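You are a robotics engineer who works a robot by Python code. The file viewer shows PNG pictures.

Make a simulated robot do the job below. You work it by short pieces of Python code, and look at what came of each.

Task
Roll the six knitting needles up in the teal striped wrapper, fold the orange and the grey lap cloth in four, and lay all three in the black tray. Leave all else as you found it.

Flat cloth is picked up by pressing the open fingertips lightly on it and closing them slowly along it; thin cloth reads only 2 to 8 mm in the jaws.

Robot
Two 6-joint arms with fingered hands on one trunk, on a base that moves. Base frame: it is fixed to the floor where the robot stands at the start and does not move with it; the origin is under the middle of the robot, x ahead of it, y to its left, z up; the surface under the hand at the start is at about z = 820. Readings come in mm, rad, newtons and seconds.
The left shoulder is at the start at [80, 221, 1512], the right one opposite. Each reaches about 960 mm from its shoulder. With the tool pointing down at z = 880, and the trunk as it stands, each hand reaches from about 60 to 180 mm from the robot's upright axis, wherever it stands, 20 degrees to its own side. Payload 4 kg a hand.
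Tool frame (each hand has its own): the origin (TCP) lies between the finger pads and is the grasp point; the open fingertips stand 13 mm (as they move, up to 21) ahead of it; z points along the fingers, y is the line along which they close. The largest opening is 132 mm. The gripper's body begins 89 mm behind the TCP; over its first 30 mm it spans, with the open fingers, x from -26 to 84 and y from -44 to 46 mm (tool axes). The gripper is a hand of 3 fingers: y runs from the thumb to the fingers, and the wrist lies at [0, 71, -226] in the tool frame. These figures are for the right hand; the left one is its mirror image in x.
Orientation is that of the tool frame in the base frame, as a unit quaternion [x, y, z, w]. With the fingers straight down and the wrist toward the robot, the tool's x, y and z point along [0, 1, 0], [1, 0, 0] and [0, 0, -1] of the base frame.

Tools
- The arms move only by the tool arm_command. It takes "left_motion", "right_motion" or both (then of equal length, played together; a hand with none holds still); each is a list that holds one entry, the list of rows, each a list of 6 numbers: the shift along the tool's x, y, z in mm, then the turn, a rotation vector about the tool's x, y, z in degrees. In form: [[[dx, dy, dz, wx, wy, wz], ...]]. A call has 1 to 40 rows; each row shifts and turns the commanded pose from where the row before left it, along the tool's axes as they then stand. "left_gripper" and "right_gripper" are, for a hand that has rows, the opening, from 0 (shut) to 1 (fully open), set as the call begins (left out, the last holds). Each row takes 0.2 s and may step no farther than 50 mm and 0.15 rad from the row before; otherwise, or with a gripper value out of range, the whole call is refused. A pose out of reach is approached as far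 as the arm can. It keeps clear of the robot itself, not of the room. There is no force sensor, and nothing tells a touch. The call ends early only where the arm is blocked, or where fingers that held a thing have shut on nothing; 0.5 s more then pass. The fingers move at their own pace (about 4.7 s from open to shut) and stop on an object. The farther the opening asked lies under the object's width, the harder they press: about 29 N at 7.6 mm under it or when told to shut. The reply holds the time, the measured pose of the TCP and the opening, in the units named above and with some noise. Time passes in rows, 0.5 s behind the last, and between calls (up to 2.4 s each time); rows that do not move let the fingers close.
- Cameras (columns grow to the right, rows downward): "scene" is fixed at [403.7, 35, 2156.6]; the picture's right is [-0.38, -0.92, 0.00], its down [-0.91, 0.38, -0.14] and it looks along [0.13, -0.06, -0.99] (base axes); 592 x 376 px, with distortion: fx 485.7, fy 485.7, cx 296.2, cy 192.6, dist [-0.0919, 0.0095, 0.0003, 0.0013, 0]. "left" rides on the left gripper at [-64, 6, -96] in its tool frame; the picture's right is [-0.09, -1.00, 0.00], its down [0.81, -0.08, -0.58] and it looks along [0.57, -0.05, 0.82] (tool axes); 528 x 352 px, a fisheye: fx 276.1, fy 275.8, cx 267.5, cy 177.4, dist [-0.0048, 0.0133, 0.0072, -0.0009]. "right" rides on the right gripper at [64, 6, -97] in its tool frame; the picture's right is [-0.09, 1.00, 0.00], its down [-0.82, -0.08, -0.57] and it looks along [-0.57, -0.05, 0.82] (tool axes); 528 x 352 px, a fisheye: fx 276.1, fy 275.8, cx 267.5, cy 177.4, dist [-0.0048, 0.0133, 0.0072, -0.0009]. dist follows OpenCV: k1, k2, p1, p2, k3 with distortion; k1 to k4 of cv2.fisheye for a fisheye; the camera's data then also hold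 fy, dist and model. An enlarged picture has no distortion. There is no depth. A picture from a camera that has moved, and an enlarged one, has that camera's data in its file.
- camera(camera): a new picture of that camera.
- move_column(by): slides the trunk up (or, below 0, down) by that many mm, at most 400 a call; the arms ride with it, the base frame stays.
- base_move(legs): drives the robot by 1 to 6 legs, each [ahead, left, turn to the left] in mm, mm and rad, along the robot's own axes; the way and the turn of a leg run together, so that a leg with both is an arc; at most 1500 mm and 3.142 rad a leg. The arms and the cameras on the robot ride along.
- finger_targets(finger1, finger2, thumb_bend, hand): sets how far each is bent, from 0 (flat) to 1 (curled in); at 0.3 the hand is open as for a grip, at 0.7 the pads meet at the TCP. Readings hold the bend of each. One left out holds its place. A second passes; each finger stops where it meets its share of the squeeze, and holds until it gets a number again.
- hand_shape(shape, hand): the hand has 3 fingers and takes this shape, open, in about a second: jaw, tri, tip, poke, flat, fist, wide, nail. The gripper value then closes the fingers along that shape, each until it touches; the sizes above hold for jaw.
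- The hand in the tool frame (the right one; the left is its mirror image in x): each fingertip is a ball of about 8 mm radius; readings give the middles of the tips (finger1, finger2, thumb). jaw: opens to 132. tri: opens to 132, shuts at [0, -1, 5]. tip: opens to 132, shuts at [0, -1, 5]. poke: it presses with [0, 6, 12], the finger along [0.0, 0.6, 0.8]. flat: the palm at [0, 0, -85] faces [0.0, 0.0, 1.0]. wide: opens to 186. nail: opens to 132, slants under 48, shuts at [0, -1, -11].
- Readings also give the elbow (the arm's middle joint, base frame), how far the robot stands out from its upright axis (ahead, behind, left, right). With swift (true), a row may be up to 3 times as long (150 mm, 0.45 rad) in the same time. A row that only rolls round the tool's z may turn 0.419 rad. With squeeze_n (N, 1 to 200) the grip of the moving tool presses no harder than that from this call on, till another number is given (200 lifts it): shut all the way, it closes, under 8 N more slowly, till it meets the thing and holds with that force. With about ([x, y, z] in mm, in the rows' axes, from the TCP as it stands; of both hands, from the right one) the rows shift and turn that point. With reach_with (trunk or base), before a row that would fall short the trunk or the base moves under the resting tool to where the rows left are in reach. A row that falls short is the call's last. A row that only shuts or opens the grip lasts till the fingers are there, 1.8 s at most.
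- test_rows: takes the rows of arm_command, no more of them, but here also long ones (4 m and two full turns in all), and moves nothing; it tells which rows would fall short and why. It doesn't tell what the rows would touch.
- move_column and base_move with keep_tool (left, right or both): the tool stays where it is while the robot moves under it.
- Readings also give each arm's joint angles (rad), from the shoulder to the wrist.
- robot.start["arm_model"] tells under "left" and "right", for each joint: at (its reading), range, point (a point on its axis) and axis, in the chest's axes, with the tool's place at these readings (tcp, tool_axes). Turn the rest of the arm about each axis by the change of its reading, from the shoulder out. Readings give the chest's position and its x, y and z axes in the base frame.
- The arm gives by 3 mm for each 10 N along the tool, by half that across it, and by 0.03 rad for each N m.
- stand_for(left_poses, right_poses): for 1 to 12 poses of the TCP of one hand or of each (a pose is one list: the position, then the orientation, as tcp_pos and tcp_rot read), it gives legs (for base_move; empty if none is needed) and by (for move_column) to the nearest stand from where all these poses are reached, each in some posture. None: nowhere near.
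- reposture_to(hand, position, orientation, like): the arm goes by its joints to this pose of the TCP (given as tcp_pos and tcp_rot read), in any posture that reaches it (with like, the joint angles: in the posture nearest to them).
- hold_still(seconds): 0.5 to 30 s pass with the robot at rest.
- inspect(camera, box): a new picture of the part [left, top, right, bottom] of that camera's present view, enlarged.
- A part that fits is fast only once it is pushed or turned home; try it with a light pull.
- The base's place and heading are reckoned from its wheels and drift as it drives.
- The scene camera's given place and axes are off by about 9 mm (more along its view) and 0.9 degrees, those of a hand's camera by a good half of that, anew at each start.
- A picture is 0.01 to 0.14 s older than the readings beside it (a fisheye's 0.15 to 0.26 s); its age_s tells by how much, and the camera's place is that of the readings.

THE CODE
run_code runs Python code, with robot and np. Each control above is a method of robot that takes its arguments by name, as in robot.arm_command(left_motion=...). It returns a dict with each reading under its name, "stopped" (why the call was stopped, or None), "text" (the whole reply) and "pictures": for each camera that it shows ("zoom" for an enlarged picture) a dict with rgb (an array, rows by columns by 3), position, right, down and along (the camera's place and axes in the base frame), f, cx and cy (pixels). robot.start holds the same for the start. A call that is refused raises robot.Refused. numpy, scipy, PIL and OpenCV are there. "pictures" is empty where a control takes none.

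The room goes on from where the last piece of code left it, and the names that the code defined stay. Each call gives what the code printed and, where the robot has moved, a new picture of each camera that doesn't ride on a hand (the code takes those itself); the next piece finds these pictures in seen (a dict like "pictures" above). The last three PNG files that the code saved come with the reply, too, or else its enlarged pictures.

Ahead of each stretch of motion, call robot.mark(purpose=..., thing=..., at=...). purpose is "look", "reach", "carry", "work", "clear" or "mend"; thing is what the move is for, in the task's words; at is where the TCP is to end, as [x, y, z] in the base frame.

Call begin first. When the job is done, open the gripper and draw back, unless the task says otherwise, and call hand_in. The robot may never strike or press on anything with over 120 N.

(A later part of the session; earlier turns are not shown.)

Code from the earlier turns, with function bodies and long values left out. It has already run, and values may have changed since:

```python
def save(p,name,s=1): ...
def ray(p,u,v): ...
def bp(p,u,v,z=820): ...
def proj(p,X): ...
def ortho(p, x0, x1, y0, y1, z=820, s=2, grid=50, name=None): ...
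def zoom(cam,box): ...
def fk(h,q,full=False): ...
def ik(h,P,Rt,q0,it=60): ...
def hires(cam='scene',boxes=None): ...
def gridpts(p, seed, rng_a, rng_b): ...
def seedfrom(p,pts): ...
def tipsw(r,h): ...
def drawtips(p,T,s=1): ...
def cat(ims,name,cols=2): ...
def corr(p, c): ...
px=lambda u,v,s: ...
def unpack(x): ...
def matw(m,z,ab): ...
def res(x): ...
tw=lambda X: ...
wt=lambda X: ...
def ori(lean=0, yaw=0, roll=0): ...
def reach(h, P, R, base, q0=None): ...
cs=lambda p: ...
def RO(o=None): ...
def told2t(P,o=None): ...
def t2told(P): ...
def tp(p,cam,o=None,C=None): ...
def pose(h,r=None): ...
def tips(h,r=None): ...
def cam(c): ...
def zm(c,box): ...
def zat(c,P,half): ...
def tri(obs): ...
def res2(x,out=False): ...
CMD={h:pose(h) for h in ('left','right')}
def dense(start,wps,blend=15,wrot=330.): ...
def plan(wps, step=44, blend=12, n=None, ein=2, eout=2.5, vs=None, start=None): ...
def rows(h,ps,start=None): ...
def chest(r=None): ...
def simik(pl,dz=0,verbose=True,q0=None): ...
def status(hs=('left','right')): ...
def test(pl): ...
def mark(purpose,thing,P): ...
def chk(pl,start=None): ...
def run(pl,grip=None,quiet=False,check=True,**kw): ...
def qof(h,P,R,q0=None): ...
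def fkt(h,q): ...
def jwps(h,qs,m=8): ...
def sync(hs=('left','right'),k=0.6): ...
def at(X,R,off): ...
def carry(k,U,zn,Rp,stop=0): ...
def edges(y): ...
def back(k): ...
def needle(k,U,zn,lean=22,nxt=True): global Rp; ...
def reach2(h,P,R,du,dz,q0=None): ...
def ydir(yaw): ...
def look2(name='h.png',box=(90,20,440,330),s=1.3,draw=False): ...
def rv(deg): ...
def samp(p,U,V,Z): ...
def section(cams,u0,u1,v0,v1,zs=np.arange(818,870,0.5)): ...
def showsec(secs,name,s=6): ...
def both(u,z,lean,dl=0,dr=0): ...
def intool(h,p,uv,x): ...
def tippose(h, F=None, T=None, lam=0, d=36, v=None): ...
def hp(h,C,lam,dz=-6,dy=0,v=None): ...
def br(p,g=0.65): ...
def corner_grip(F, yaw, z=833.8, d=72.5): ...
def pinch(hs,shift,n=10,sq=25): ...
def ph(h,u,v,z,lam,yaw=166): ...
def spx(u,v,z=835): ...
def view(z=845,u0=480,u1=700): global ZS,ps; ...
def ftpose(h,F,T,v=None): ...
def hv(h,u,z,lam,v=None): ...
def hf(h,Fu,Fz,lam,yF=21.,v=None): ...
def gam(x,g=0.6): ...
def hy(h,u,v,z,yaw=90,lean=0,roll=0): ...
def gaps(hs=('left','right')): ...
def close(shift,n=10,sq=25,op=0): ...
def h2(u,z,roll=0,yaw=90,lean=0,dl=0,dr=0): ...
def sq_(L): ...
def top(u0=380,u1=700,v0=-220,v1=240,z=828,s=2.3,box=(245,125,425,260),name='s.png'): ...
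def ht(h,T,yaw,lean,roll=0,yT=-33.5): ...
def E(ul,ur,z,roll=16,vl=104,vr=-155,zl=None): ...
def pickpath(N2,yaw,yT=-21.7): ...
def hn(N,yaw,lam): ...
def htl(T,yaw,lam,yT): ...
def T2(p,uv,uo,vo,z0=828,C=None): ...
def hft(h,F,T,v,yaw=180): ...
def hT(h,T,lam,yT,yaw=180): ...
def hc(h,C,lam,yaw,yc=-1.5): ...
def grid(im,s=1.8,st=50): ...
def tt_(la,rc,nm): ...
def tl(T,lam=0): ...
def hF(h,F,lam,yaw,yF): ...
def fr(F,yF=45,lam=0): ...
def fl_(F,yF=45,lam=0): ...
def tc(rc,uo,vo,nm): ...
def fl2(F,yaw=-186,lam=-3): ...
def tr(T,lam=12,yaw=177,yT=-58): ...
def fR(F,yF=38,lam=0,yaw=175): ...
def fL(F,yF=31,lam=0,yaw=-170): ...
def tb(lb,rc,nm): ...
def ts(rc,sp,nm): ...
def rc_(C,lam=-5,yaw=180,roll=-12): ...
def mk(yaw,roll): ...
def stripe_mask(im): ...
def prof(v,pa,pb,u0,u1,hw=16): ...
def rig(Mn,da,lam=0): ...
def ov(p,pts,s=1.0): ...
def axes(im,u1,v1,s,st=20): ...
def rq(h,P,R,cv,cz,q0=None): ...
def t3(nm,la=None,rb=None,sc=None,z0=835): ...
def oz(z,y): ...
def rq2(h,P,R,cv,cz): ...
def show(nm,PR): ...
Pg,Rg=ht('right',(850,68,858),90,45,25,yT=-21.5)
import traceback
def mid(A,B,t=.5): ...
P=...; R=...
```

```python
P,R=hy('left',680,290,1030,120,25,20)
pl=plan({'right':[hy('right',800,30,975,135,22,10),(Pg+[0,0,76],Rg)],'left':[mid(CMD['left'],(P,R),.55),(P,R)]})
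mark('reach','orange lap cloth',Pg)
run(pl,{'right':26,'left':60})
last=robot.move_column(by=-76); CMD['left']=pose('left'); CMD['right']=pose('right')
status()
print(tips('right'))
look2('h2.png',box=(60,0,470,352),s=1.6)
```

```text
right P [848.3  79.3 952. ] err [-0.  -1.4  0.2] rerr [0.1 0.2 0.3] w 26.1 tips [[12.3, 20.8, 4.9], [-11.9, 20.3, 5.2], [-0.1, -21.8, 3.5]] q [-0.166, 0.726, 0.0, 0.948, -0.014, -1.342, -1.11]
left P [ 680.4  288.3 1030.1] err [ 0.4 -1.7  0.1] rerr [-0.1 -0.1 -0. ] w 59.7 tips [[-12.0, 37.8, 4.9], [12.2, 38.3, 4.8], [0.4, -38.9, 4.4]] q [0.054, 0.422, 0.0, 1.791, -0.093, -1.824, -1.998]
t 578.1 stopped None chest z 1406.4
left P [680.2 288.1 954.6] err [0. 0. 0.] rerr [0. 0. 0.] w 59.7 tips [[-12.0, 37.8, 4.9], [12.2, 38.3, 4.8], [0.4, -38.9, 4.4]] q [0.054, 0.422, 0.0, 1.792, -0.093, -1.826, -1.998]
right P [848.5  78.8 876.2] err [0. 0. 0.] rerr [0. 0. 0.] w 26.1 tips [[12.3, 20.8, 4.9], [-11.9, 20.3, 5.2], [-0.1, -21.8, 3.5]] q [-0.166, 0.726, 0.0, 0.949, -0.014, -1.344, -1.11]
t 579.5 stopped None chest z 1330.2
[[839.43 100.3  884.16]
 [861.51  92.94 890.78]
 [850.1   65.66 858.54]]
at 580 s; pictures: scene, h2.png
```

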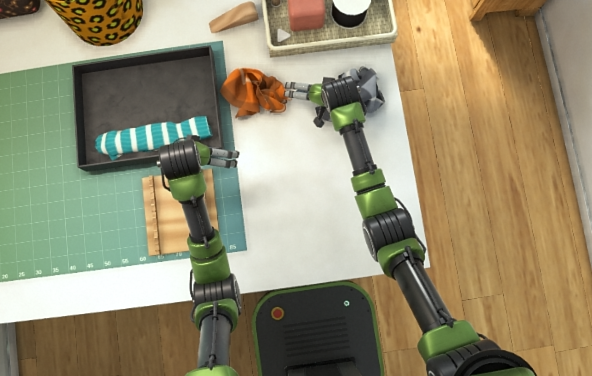

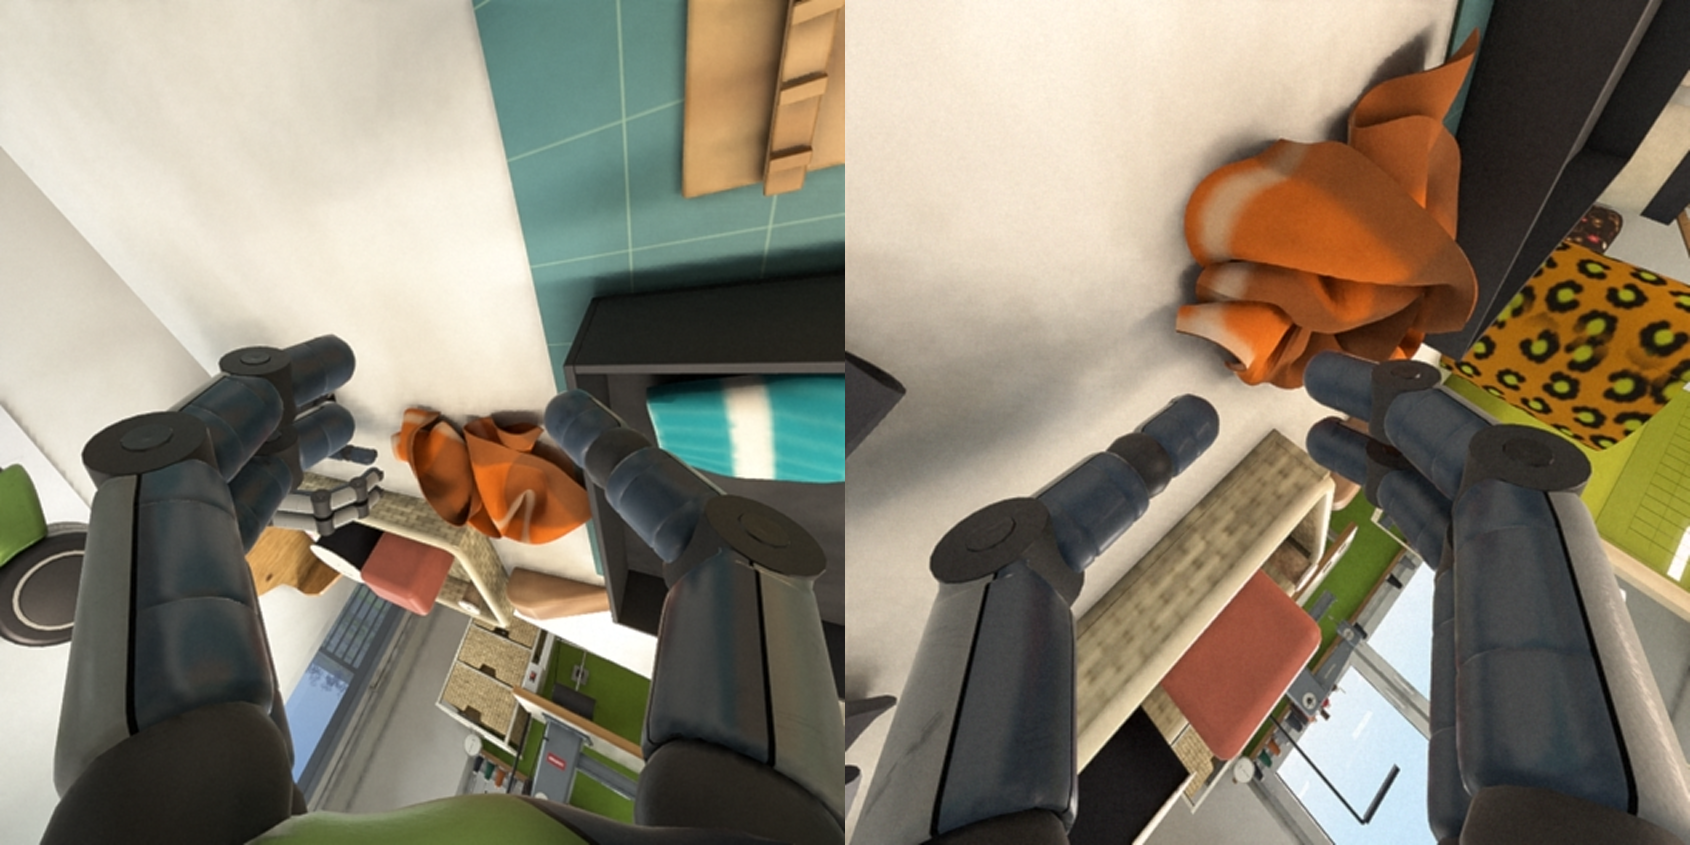

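```python
import cv2
E=np.array([(843,86,837),(850,93,848),(859,96,856),(872,98,840)],float)
def dr(p,pts,s=1.5,col=(0,255,0),im=None):
    if im is None: im=cv2.resize(p['rgb'],None,fx=s,fy=s,interpolation=cv2.INTER_CUBIC).copy()
    for i,P in enumerate(pts):
        x,y=np.ravel(proj(p,np.array(P,float)))[:2]
        cv2.circle(im,(int((x+.5)*s),int((y+.5)*s)),4,col,1)
        cv2.putText(im,str(i),(int(x*s)+5,int(y*s)-5),0,.4,col,1)
    return im
b=zat('right',(856,100,848),45); a=zat('left',(856,100,848),30); S2=zat('scene',(856,100,848),25)
ims=[dr(p,tips('right'),col=(0,255,255),im=dr(p,E)) for p in (a,b,S2)]
cat(ims,'z2.png',cols=3)
```

```text
at 580 s; pictures: none, as the robot has not moved
```

```python
import os
print(os.getcwd(), os.path.exists('z2.png'))
cat(ims,'z2b.png',cols=3)
```

```text
/workdir/runs/start0 True
at 580 s; pictures: none, as the robot has not moved
```

View /workdir/runs/start0/z2b.png

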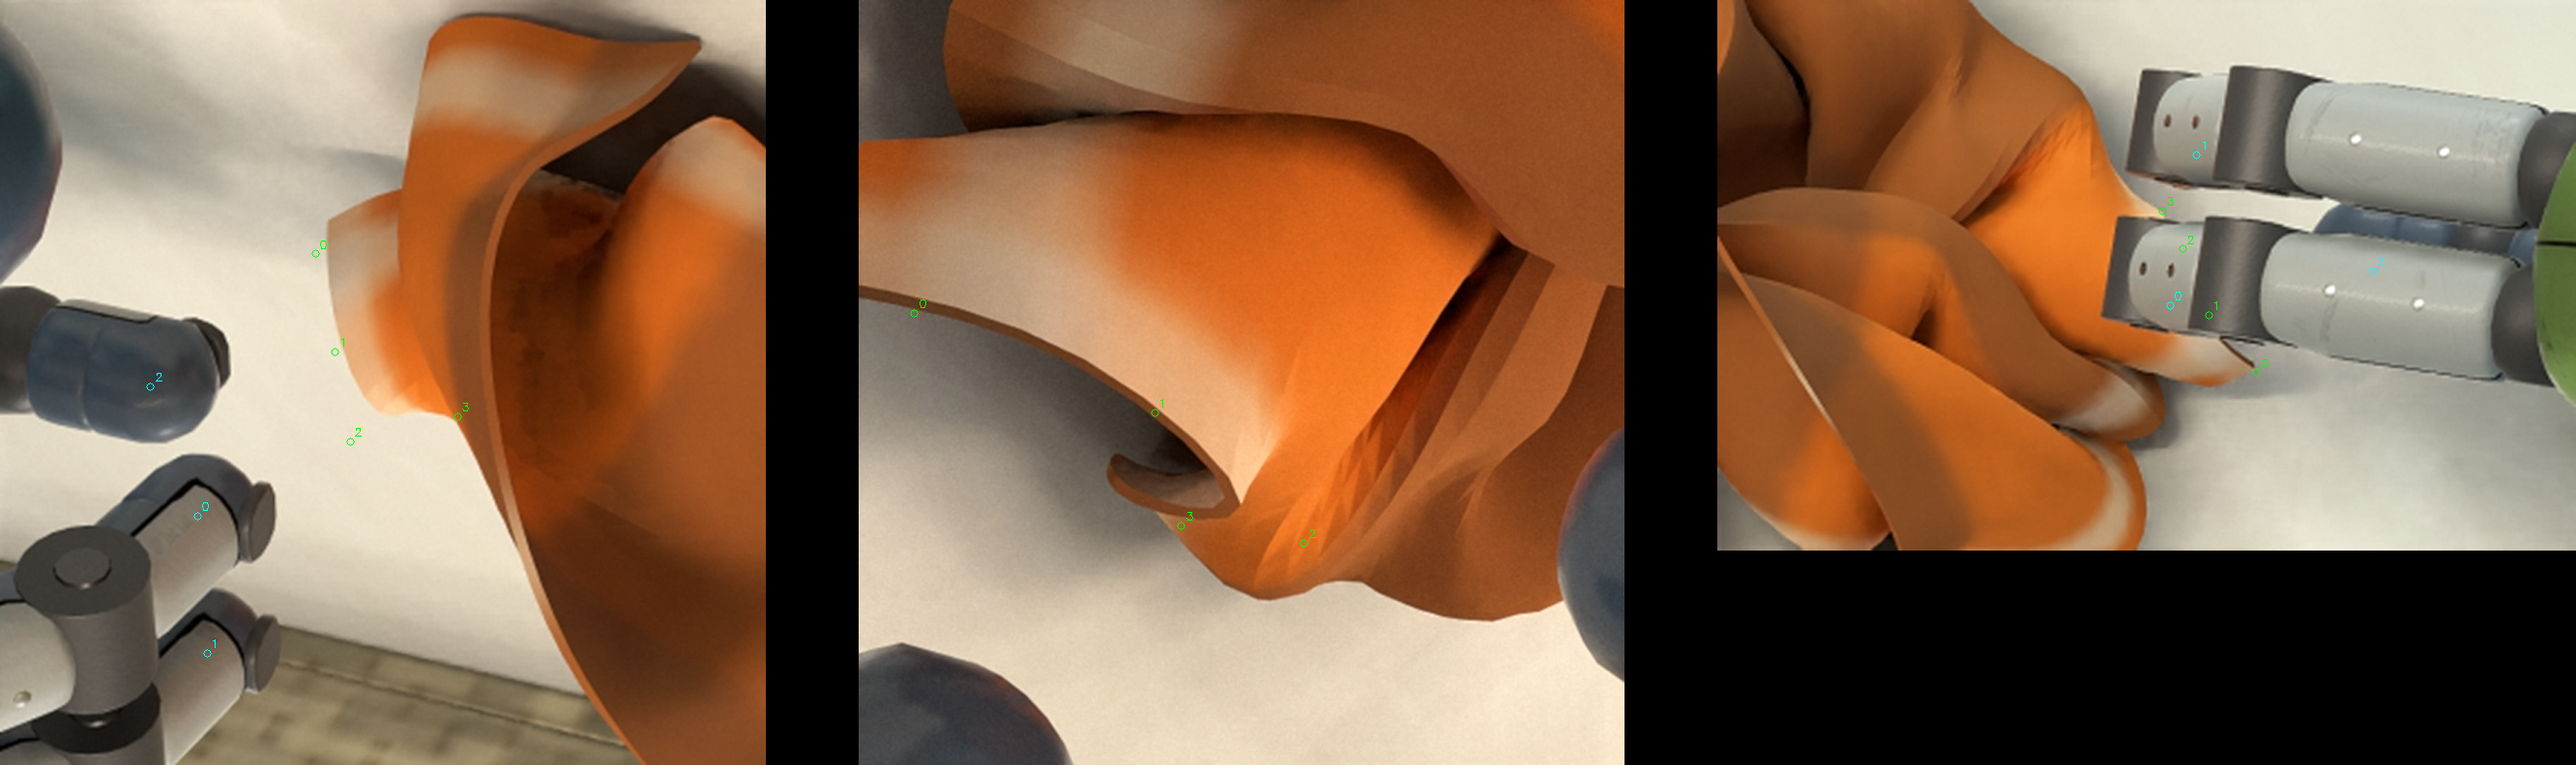

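```python
b=zat('right',(850,100,840),50); a=zat('left',(852,100,842),22)
cat([grid(a['rgb'],1.7),grid(b['rgb'],1.7)],'z3.png')
```

```text
at 580 s; pictures: z3.png
```

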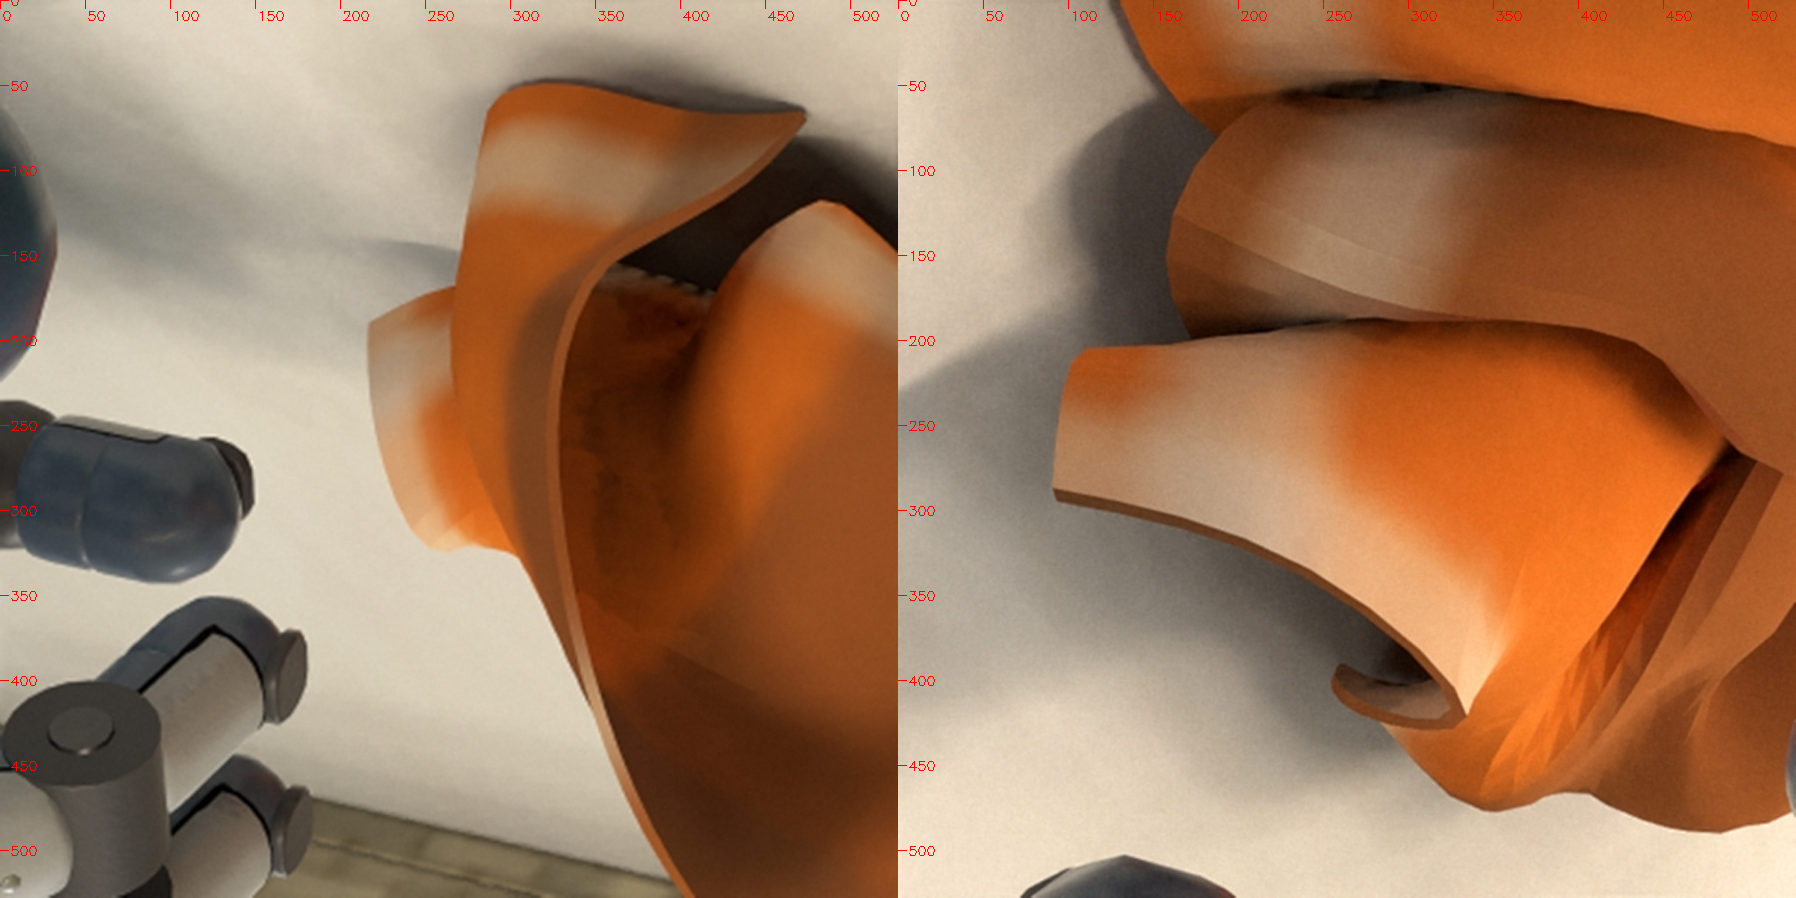

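```python
for nm,la,rb in [('corner',(217,190),(93,291)),('corner2',(217,190),(105,205)),('apex',(250,318),(333,422))]:
    print(nm,tri([(a,la),(b,rb)]))
for uv in [(93,291),(105,205),(200,320),(280,370),(333,422),(258,398)]:
    print(uv,[np.round(bp(b,*uv,z),1) for z in (824,830,840,850)])
print(b['position'])
```

```text
corner (array([843.04,  84.49, 831.23]), [np.float64(0.24044378102975242), np.float64(0.24044378103006672)])
corner2 (array([836.94,  89.18, 833.14]), [np.float64(2.1880581194587694), np.float64(2.1880581194587756)])
apex (array([859.79,  95.96, 849.67]), [np.float64(0.4773330224736882), np.float64(0.47733302247377357)])
(93, 291) [array([850.5,  87.8, 824. ]), array([844.6,  85.1, 830. ]), array([834.7,  80.7, 840. ]), array([824.8,  76.3, 850. ])]
(105, 205) [array([842.3,  92.7, 824. ]), array([836.9,  89.7, 830. ]), array([827.8,  84.8, 840. ]), array([818.7,  79.9, 850. ])]
(200, 320) [array([864.3,  99. , 824. ]), array([857.6,  95.6, 830. ]), array([846.3,  90.1, 840. ]), array([835. ,  84.5, 850. ])]
(280, 370) [array([881.3, 108. , 824. ]), array([873.5, 104.1, 830. ]), array([860.5,  97.7, 840. ]), array([847.5,  91.2, 850. ])]
(333, 422) [array([898.4, 114.5, 824. ]), array([889.6, 110.2, 830. ]), array([874.9, 103.1, 840. ]), array([860.2,  96. , 850. ])]
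(258, 398) [array([882.8, 103.6, 824. ]), array([874.9, 100. , 830. ]), array([861.8,  93.9, 840. ]), array([848.6,  87.9, 850. ])]
[752.2   43.76 923.38]
at 580 s; pictures: none, as the robot has not moved
```

```python
W=[ht('right',T,90,45,25,yT=-16.5) for T in [(852,73,845),(855.5,87,835),(858.5,100,832.5)]]
pl=plan({'right':W},n=8,blend=5)
mark('reach','orange lap cloth',W[-1][0])
run(pl,{'right':16})
print(tips('right'))
b=zat('right',(856,105,845),70); a=zat('left',(852,100,842),30)
cat([grid(a['rgb'],1.5),grid(b['rgb'],1.5)],'z4.png')
```

```text
right P [856.4 108.8 845.7] err [-0.4 -0.3 -1. ] rerr [0.1 0.2 0.2] w 16.2 tips [[11.5, 14.2, 4.9], [-12.3, 14.6, 5.2], [-0.7, -17.7, 4.5]] q [-0.209, 0.801, 0.0, 0.724, -0.03, -1.194, -1.059]
t 581.5 stopped None chest z 1330.2
[[848.03 125.36 849.23]
 [869.77 118.77 856.34]
 [858.92  98.97 830.48]]
at 581 s; pictures: scene, z4.png
```

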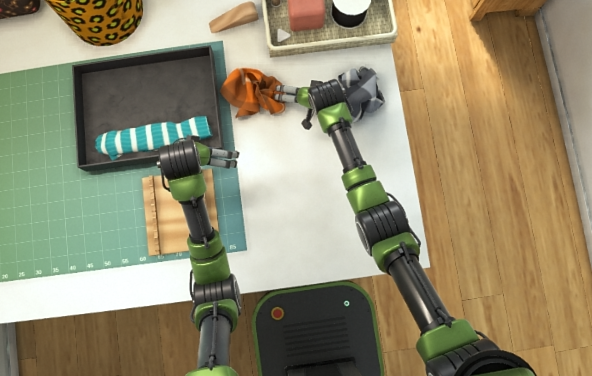

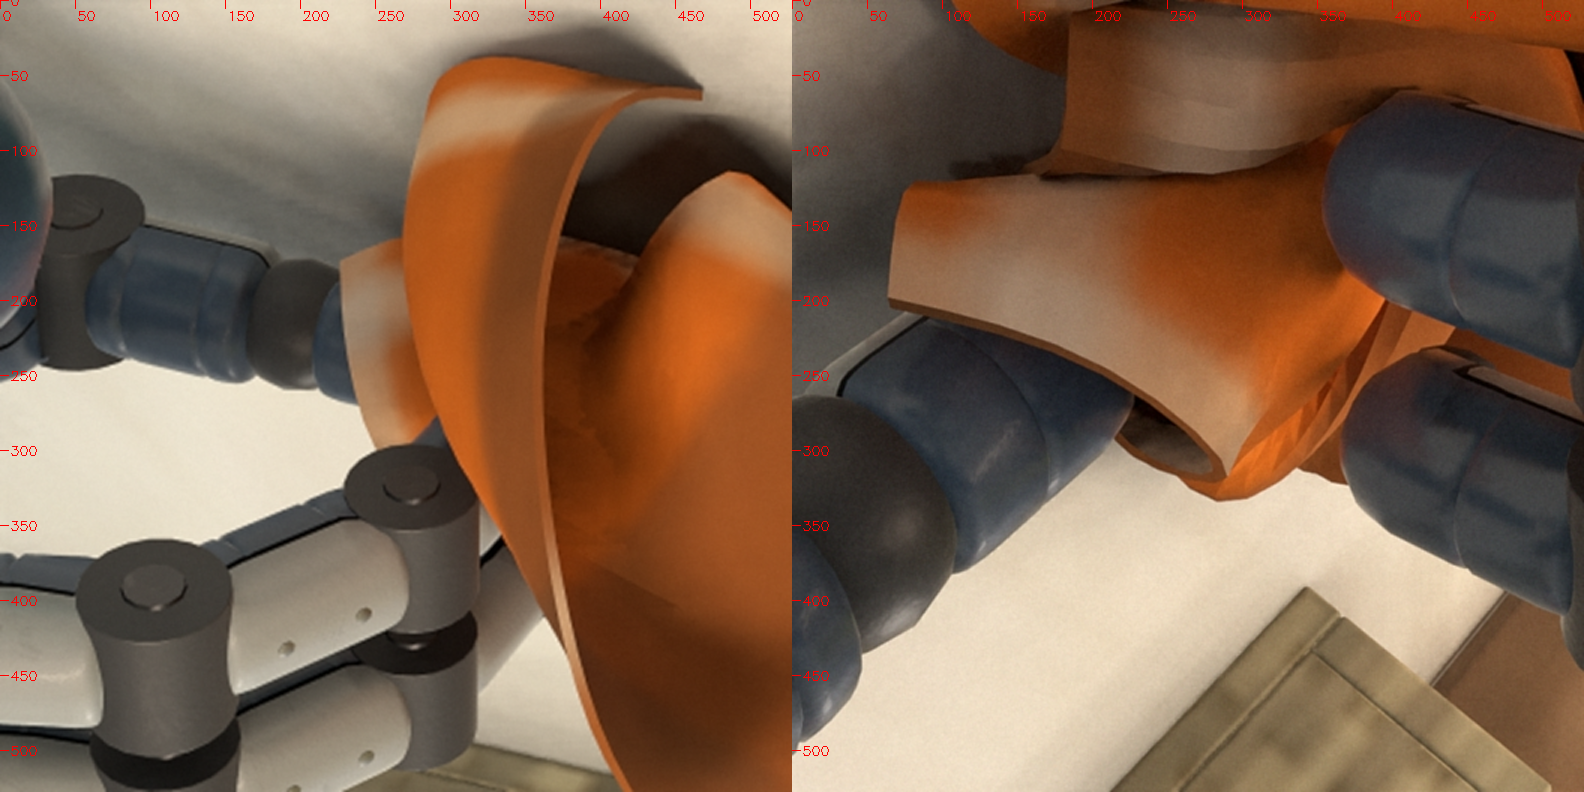

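```python
P,R=CMD['right']
pl=plan({'right':[(P+R[:,1]*4+R[:,2]*3.5,R)]},n=5)
run(pl,{'right':0},squeeze_n=18)
print(gaps(['right']))
b=zat('right',(856,110,848),80); a=zat('left',(852,105,848),30)
cat([grid(a['rgb'],1.5),grid(b['rgb'],1.5)],'z5.png')
```

```text
right P [858.7 113.8 846.2] err [ 0.4 -0.4 -1.1] rerr [0.1 0.2 0.3] w 0.0 tips [[11.9, 5.1, 6.3], [-12.0, 4.6, 5.3], [-0.3, -6.9, 4.8]] q [-0.216, 0.819, 0.0, 0.693, -0.033, -1.18, -1.052]
t 583.9 stopped None chest z 1330.3
{'right': (np.float64(12.0), np.float64(11.5))}
at 584 s; pictures: scene, z5.png
```

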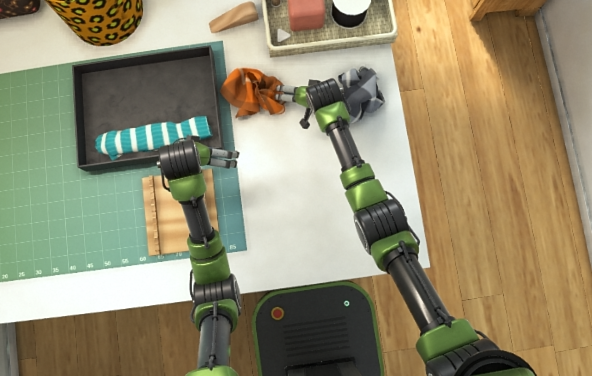

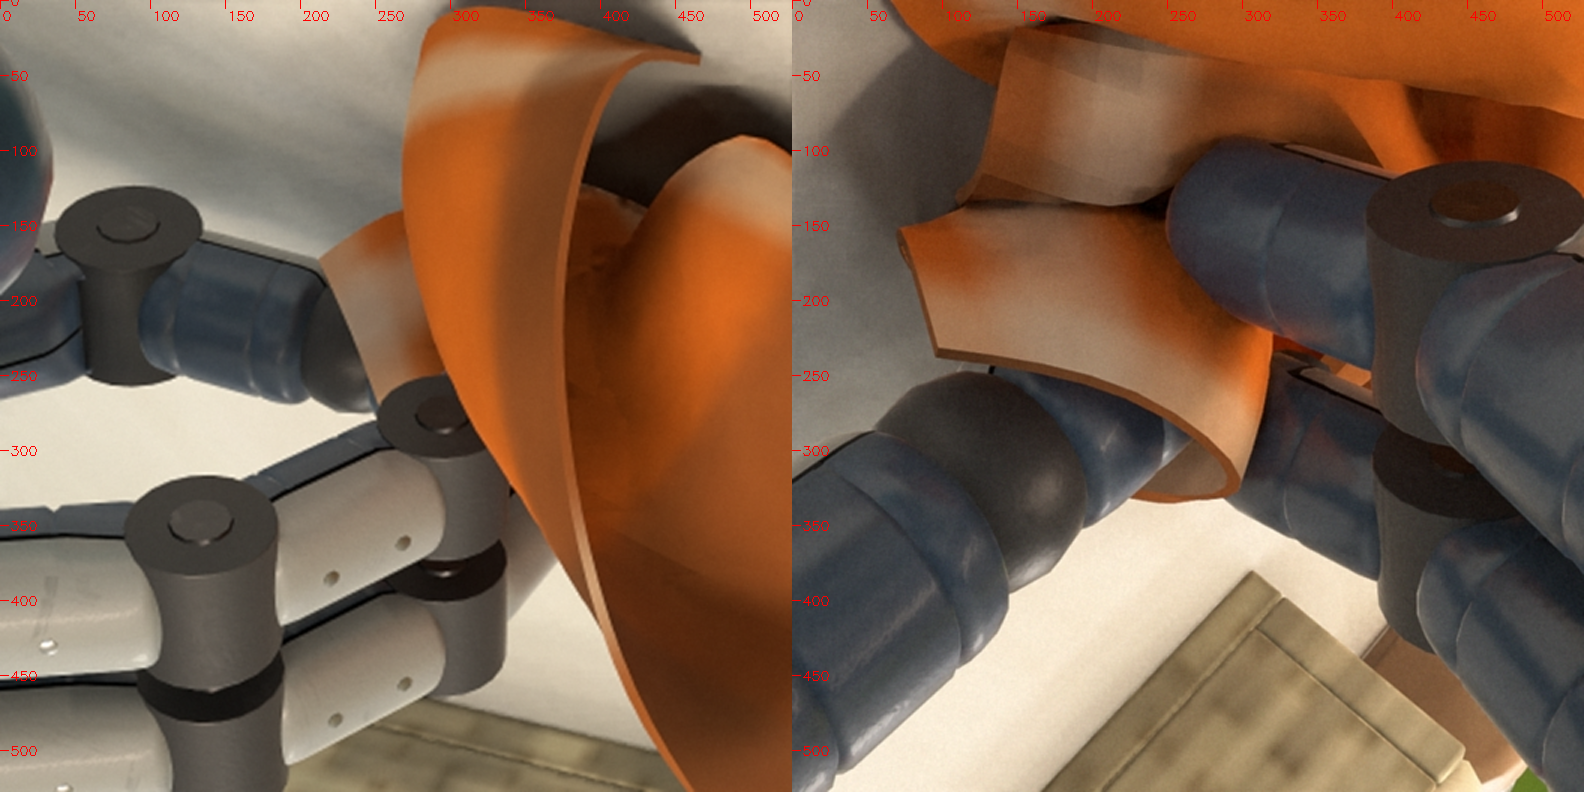

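```python
print(rq2('right',np.array([680,40,1250.]),ori(-40,180),105,1480))
for cz in (1430,1480,1530):
  for u in (580,630,680):
    out=[]
    for (v,z) in ((20,1260),(20,1320),(-70,1260)):
        e,q=rq2('right',np.array([u,v,z],float),ori(-40,180),105,cz); out.append('%5.1f q4 %.2f q6 %.2f q7 %.2f'%(e,q[3],q[5],q[6]))
    print(cz,u,' | '.join(out))
for cz in (1430,1480,1530):
  for u in (580,630,680):
    out=[]
    for R in (oz((0.3,-0.7,-0.6),(-1,0,0)),oz((0.6,-0.6,-0.5),(-1,-1,0)),oz((0.6,-0.5,-0.6),(0.7,-0.7,1)),oz((0.3,-0.85,-0.4),(1,0,0))):
        e,q=rq2('left',np.array([u,90,930],float),R,105,cz); out.append('%5.1f q4 %.2f q6 %.2f q7 %.2f'%(e,q[3],q[5],q[6]))
    print(cz,u,' | '.join(out))
```

```text
(np.float64(0.0), array([-0.43,  0.28,  0.  ,  2.2 , -0.46, -1.15, -2.86]))
1430 580   0.0 q4 2.55 q6 -1.45 q7 -2.98 |  17.7 q4 2.56 q6 -1.64 q7 -3.00 |  36.5 q4 2.57 q6 -1.46 q7 -3.00
1430 630   0.0 q4 2.41 q6 -1.38 q7 -2.97 |  10.8 q4 2.42 q6 -1.55 q7 -3.00 |  18.3 q4 2.49 q6 -1.39 q7 -3.00
1430 680   0.1 q4 2.27 q6 -1.31 q7 -2.97 |   5.8 q4 2.27 q6 -1.46 q7 -3.00 |  17.8 q4 2.34 q6 -1.31 q7 -3.00
1480 580   0.0 q4 2.51 q6 -1.28 q7 -2.88 |   0.0 q4 2.55 q6 -1.48 q7 -3.00 |  18.5 q4 2.57 q6 -1.25 q7 -3.00
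1480 630   0.2 q4 2.38 q6 -1.23 q7 -2.90 |   0.0 q4 2.41 q6 -1.41 q7 -2.99 |  11.8 q4 2.46 q6 -1.21 q7 -3.00
1480 680   0.0 q4 2.24 q6 -1.17 q7 -2.91 |   0.1 q4 2.27 q6 -1.33 q7 -2.98 |  12.8 q4 2.31 q6 -1.16 q7 -3.00
1530 580   0.0 q4 2.45 q6 -1.12 q7 -2.78 |   0.0 q4 2.52 q6 -1.32 q7 -2.90 |   0.0 q4 2.54 q6 -1.05 q7 -3.00
1530 630   0.0 q4 2.33 q6 -1.08 q7 -2.82 |   0.0 q4 2.39 q6 -1.26 q7 -2.91 |   4.3 q4 2.40 q6 -1.03 q7 -3.00
1530 680   0.0 q4 2.19 q6 -1.03 q7 -2.84 |   0.0 q4 2.24 q6 -1.20 q7 -2.92 |   6.8 q4 2.26 q6 -1.00 q7 -3.00
1430 580   0.0 q4 1.85 q6 -0.49 q7 -2.54 |   0.0 q4 1.87 q6 -0.69 q7 -1.06 |   0.1 q4 1.90 q6 -1.66 q7 -0.31 |   0.1 q4 1.40 q6 -1.92 q7 0.02
1430 630   0.0 q4 1.72 q6 -0.50 q7 -2.62 |   0.0 q4 1.76 q6 -0.65 q7 -1.16 |   0.0 q4 1.76 q6 -1.64 q7 -0.36 |   0.0 q4 1.20 q6 -1.90 q7 -0.03
1430 680   0.0 q4 1.57 q6 -0.50 q7 -2.69 |   0.0 q4 1.64 q6 -0.60 q7 -1.22 |   0.0 q4 1.60 q6 -1.61 q7 -0.40 |   0.0 q4 0.93 q6 -1.86 q7 -0.12
1480 580   0.0 q4 1.69 q6 -0.36 q7 -2.67 |   0.0 q4 1.71 q6 -0.59 q7 -0.88 |   0.1 q4 1.77 q6 -1.51 q7 -0.31 |   0.0 q4 1.22 q6 -1.85 q7 -0.12
1480 630   0.0 q4 1.56 q6 -0.37 q7 -2.77 |   0.0 q4 1.60 q6 -0.54 q7 -0.97 |   0.1 q4 1.63 q6 -1.50 q7 -0.36 |   0.0 q4 0.98 q6 -1.82 q7 -0.19
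1480 680   0.1 q4 1.41 q6 -0.37 q7 -2.87 |   0.1 q4 1.47 q6 -0.49 q7 -1.03 |   0.0 q4 1.46 q6 -1.46 q7 -0.40 |   0.0 q4 0.62 q6 -1.75 q7 -0.32
1530 580   0.0 q4 1.52 q6 -0.23 q7 -2.95 |   0.0 q4 1.53 q6 -0.52 q7 -0.64 |   0.1 q4 1.62 q6 -1.37 q7 -0.32 |   0.0 q4 0.98 q6 -1.76 q7 -0.28
1530 630   0.0 q4 1.38 q6 0.25 q7 0.06 |   0.1 q4 1.42 q6 -0.46 q7 -0.71 |   0.1 q4 1.48 q6 -1.35 q7 -0.37 |   0.2 q4 0.66 q6 -1.71 q7 -0.39
1530 680   0.0 q4 1.21 q6 0.26 q7 -0.10 |   0.1 q4 1.28 q6 -0.40 q7 -0.74 |   0.0 q4 1.30 q6 -1.31 q7 -0.41 |  19.1 q4 0.48 q6 -1.69 q7 -0.43
at 584 s; pictures: none, as the robot has not moved
```

```python
mark('work','orange lap cloth',(660,20,1275))
last=robot.move_column(by=150); CMD['left']=pose('left'); CMD['right']=pose('right')
print(gaps(['right']))
RH=ori(-35,170); RLw=oz((0.3,-0.7,-0.6),(-1,0,0))
A=(np.array([660,20,1275.]),RH); B=(np.array([650,240,985.]),RLw)
m=mid(CMD['right'],A,.5); m=(np.array([790,85,1190.]),m[1])
pl=plan({'right':[m,A],'left':[mid(CMD['left'],B,.5),B]},step=36,blend=60)
print(chk(pl))
run(pl,{'left':50})
print(gaps(['right']))
a=cam('left'); b=cam('right'); S2=zm('scene',[230,60,400,230])
cat([cv2.resize(a['rgb'][::-1,::-1],None,fx=1.7,fy=1.7),cv2.resize(b['rgb'][::-1,::-1],None,fx=1.7,fy=1.7),S2['rgb']],'z6.png')
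```

```text
{'right': (np.float64(12.0), np.float64(11.5))}
left hand would fall short row 20 (row 20: joint 6 at its end (1 is at the shoulder); short by 4.0 mm and 0.035 rad; another posture of the arm reaches the last pose; with reach_with the robot looks for a place from which the rows are in reach)
False
left hand would fall short row 20 (row 20: joint 6 at its end (1 is at the shoulder); short by 4.0 mm and 0.035 rad; another posture of the arm reaches the last pose; with reach_with the robot looks for a place from which the rows are in reach)
Traceback (most recent call last):
  File "code236", line 9, in <module>
    run(pl,{'left':50})
    ~~~^^^^^^^^^^^^^^^^
  File "code16", line 11, in run
    if check and not chk(pl): raise RuntimeError('would fall short')
                              ^^^^^^^^^^^^^^^^^^^^^^^^^^^^^^^^^^^^^^
RuntimeError: would fall short
at 587 s; pictures: scene
```

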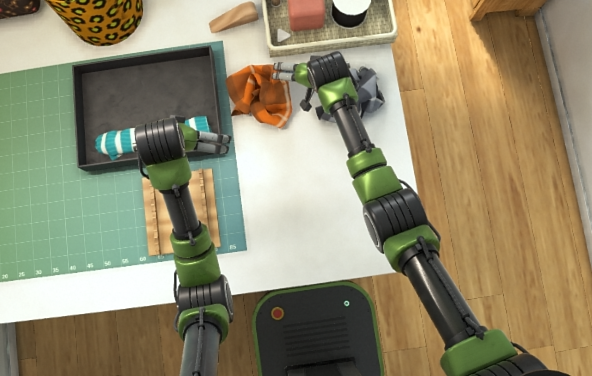

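```python
for yv in (-0.25,-0.45,-0.7):
    RLw=oz((0.35,-0.7,-0.6),(-1,yv,0)); B=(np.array([650,235,985.]),RLw)
    e,q=rq2('left',B[0],RLw,105,1480)
    pl=plan({'right':[m,A],'left':[mid(CMD['left'],B,.5),B]},step=36,blend=60)
    ok=chk(pl); print(yv,e,q,ok)
    if ok and q[6]>-2.85: break
if ok:
    run(pl,{'left':50})
    print(gaps(['right']))
    a=cam('left'); b=cam('right'); S2=zm('scene',[230,60,400,230])
    cat([cv2.resize(a['rgb'][::-1,::-1],None,fx=1.7,fy=1.7),cv2.resize(b['rgb'][::-1,::-1],None,fx=1.7,fy=1.7),S2['rgb']],'z6.png')
```

```text
-0.25 0.0 [ 0.12 -0.03  0.    1.74  0.67 -0.71 -2.85] True
-0.45 0.0 [ 0.11 -0.03  0.    1.75  0.55 -0.74 -2.66] True
right P [ 657.7   22.6 1275.7] err [-2.3  2.6  0.7] rerr [-0.4  0.  -0.3] w 0.0 tips [[11.9, 5.1, 6.3], [-12.0, 4.6, 5.3], [-0.4, -6.0, 4.3]] q [-0.483, 0.37, 0.0, 2.243, -0.648, -1.407, -2.826]
left P [649.8 235.4 985.8] err [-0.2  0.4  0.8] rerr [ 0.1  0.2 -0. ] w 50.4 tips [[-12.3, 33.4, 5.7], [12.1, 33.5, 5.1], [-0.2, -34.9, 3.8]] q [0.113, -0.035, 0.0, 1.772, 0.55, -0.752, -2.662]
t 591.9 stopped None chest z 1480.0
{'right': (np.float64(11.1), np.float64(10.6))}
at 593 s; pictures: scene, z6.png
```

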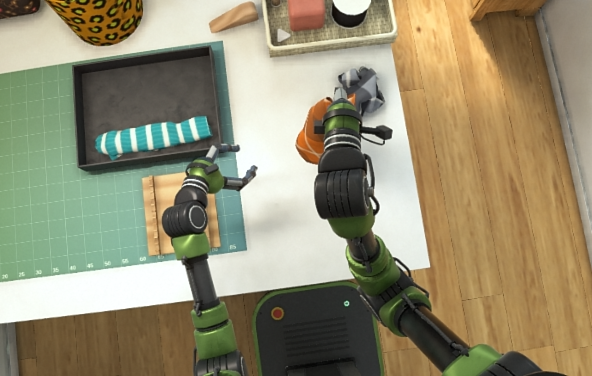

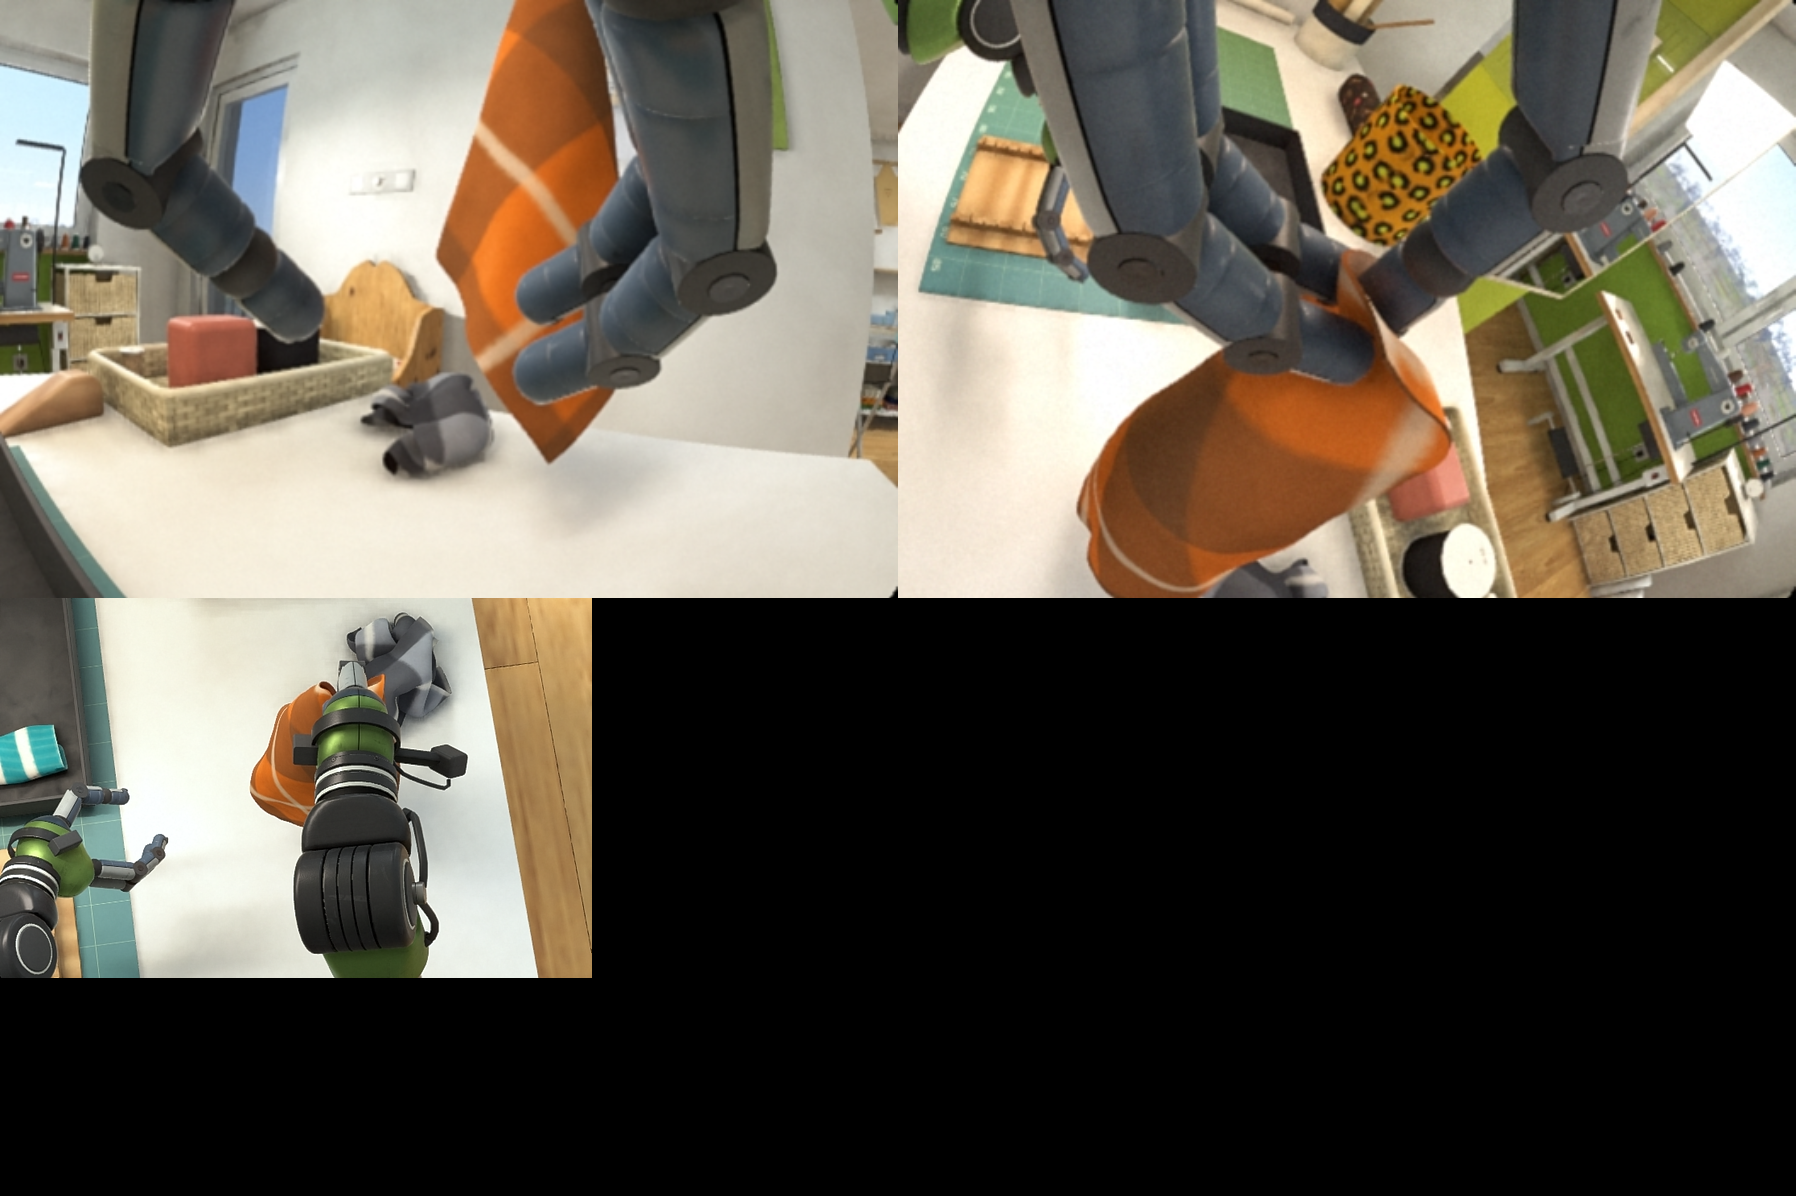

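```python
a=zat('left',(660,50,1000),125); b=zat('right',(660,40,1000),100); S2=zat('scene',(660,40,1050),45)
def rot(p,s=1.5): return cv2.resize(p['rgb'][::-1,::-1],None,fx=s,fy=s,interpolation=cv2.INTER_CUBIC)
cat([rot(a,1.7),rot(b,1.7)],'z7.png')
cat([grid(S2['rgb'],2)],'z8.png',cols=1)
print(a['position'],b['position'])
```

```text
[586.94 333.   995.89] [ 586.76  -28.51 1347.14]
at 596 s; pictures: z7.png, z8.png
```

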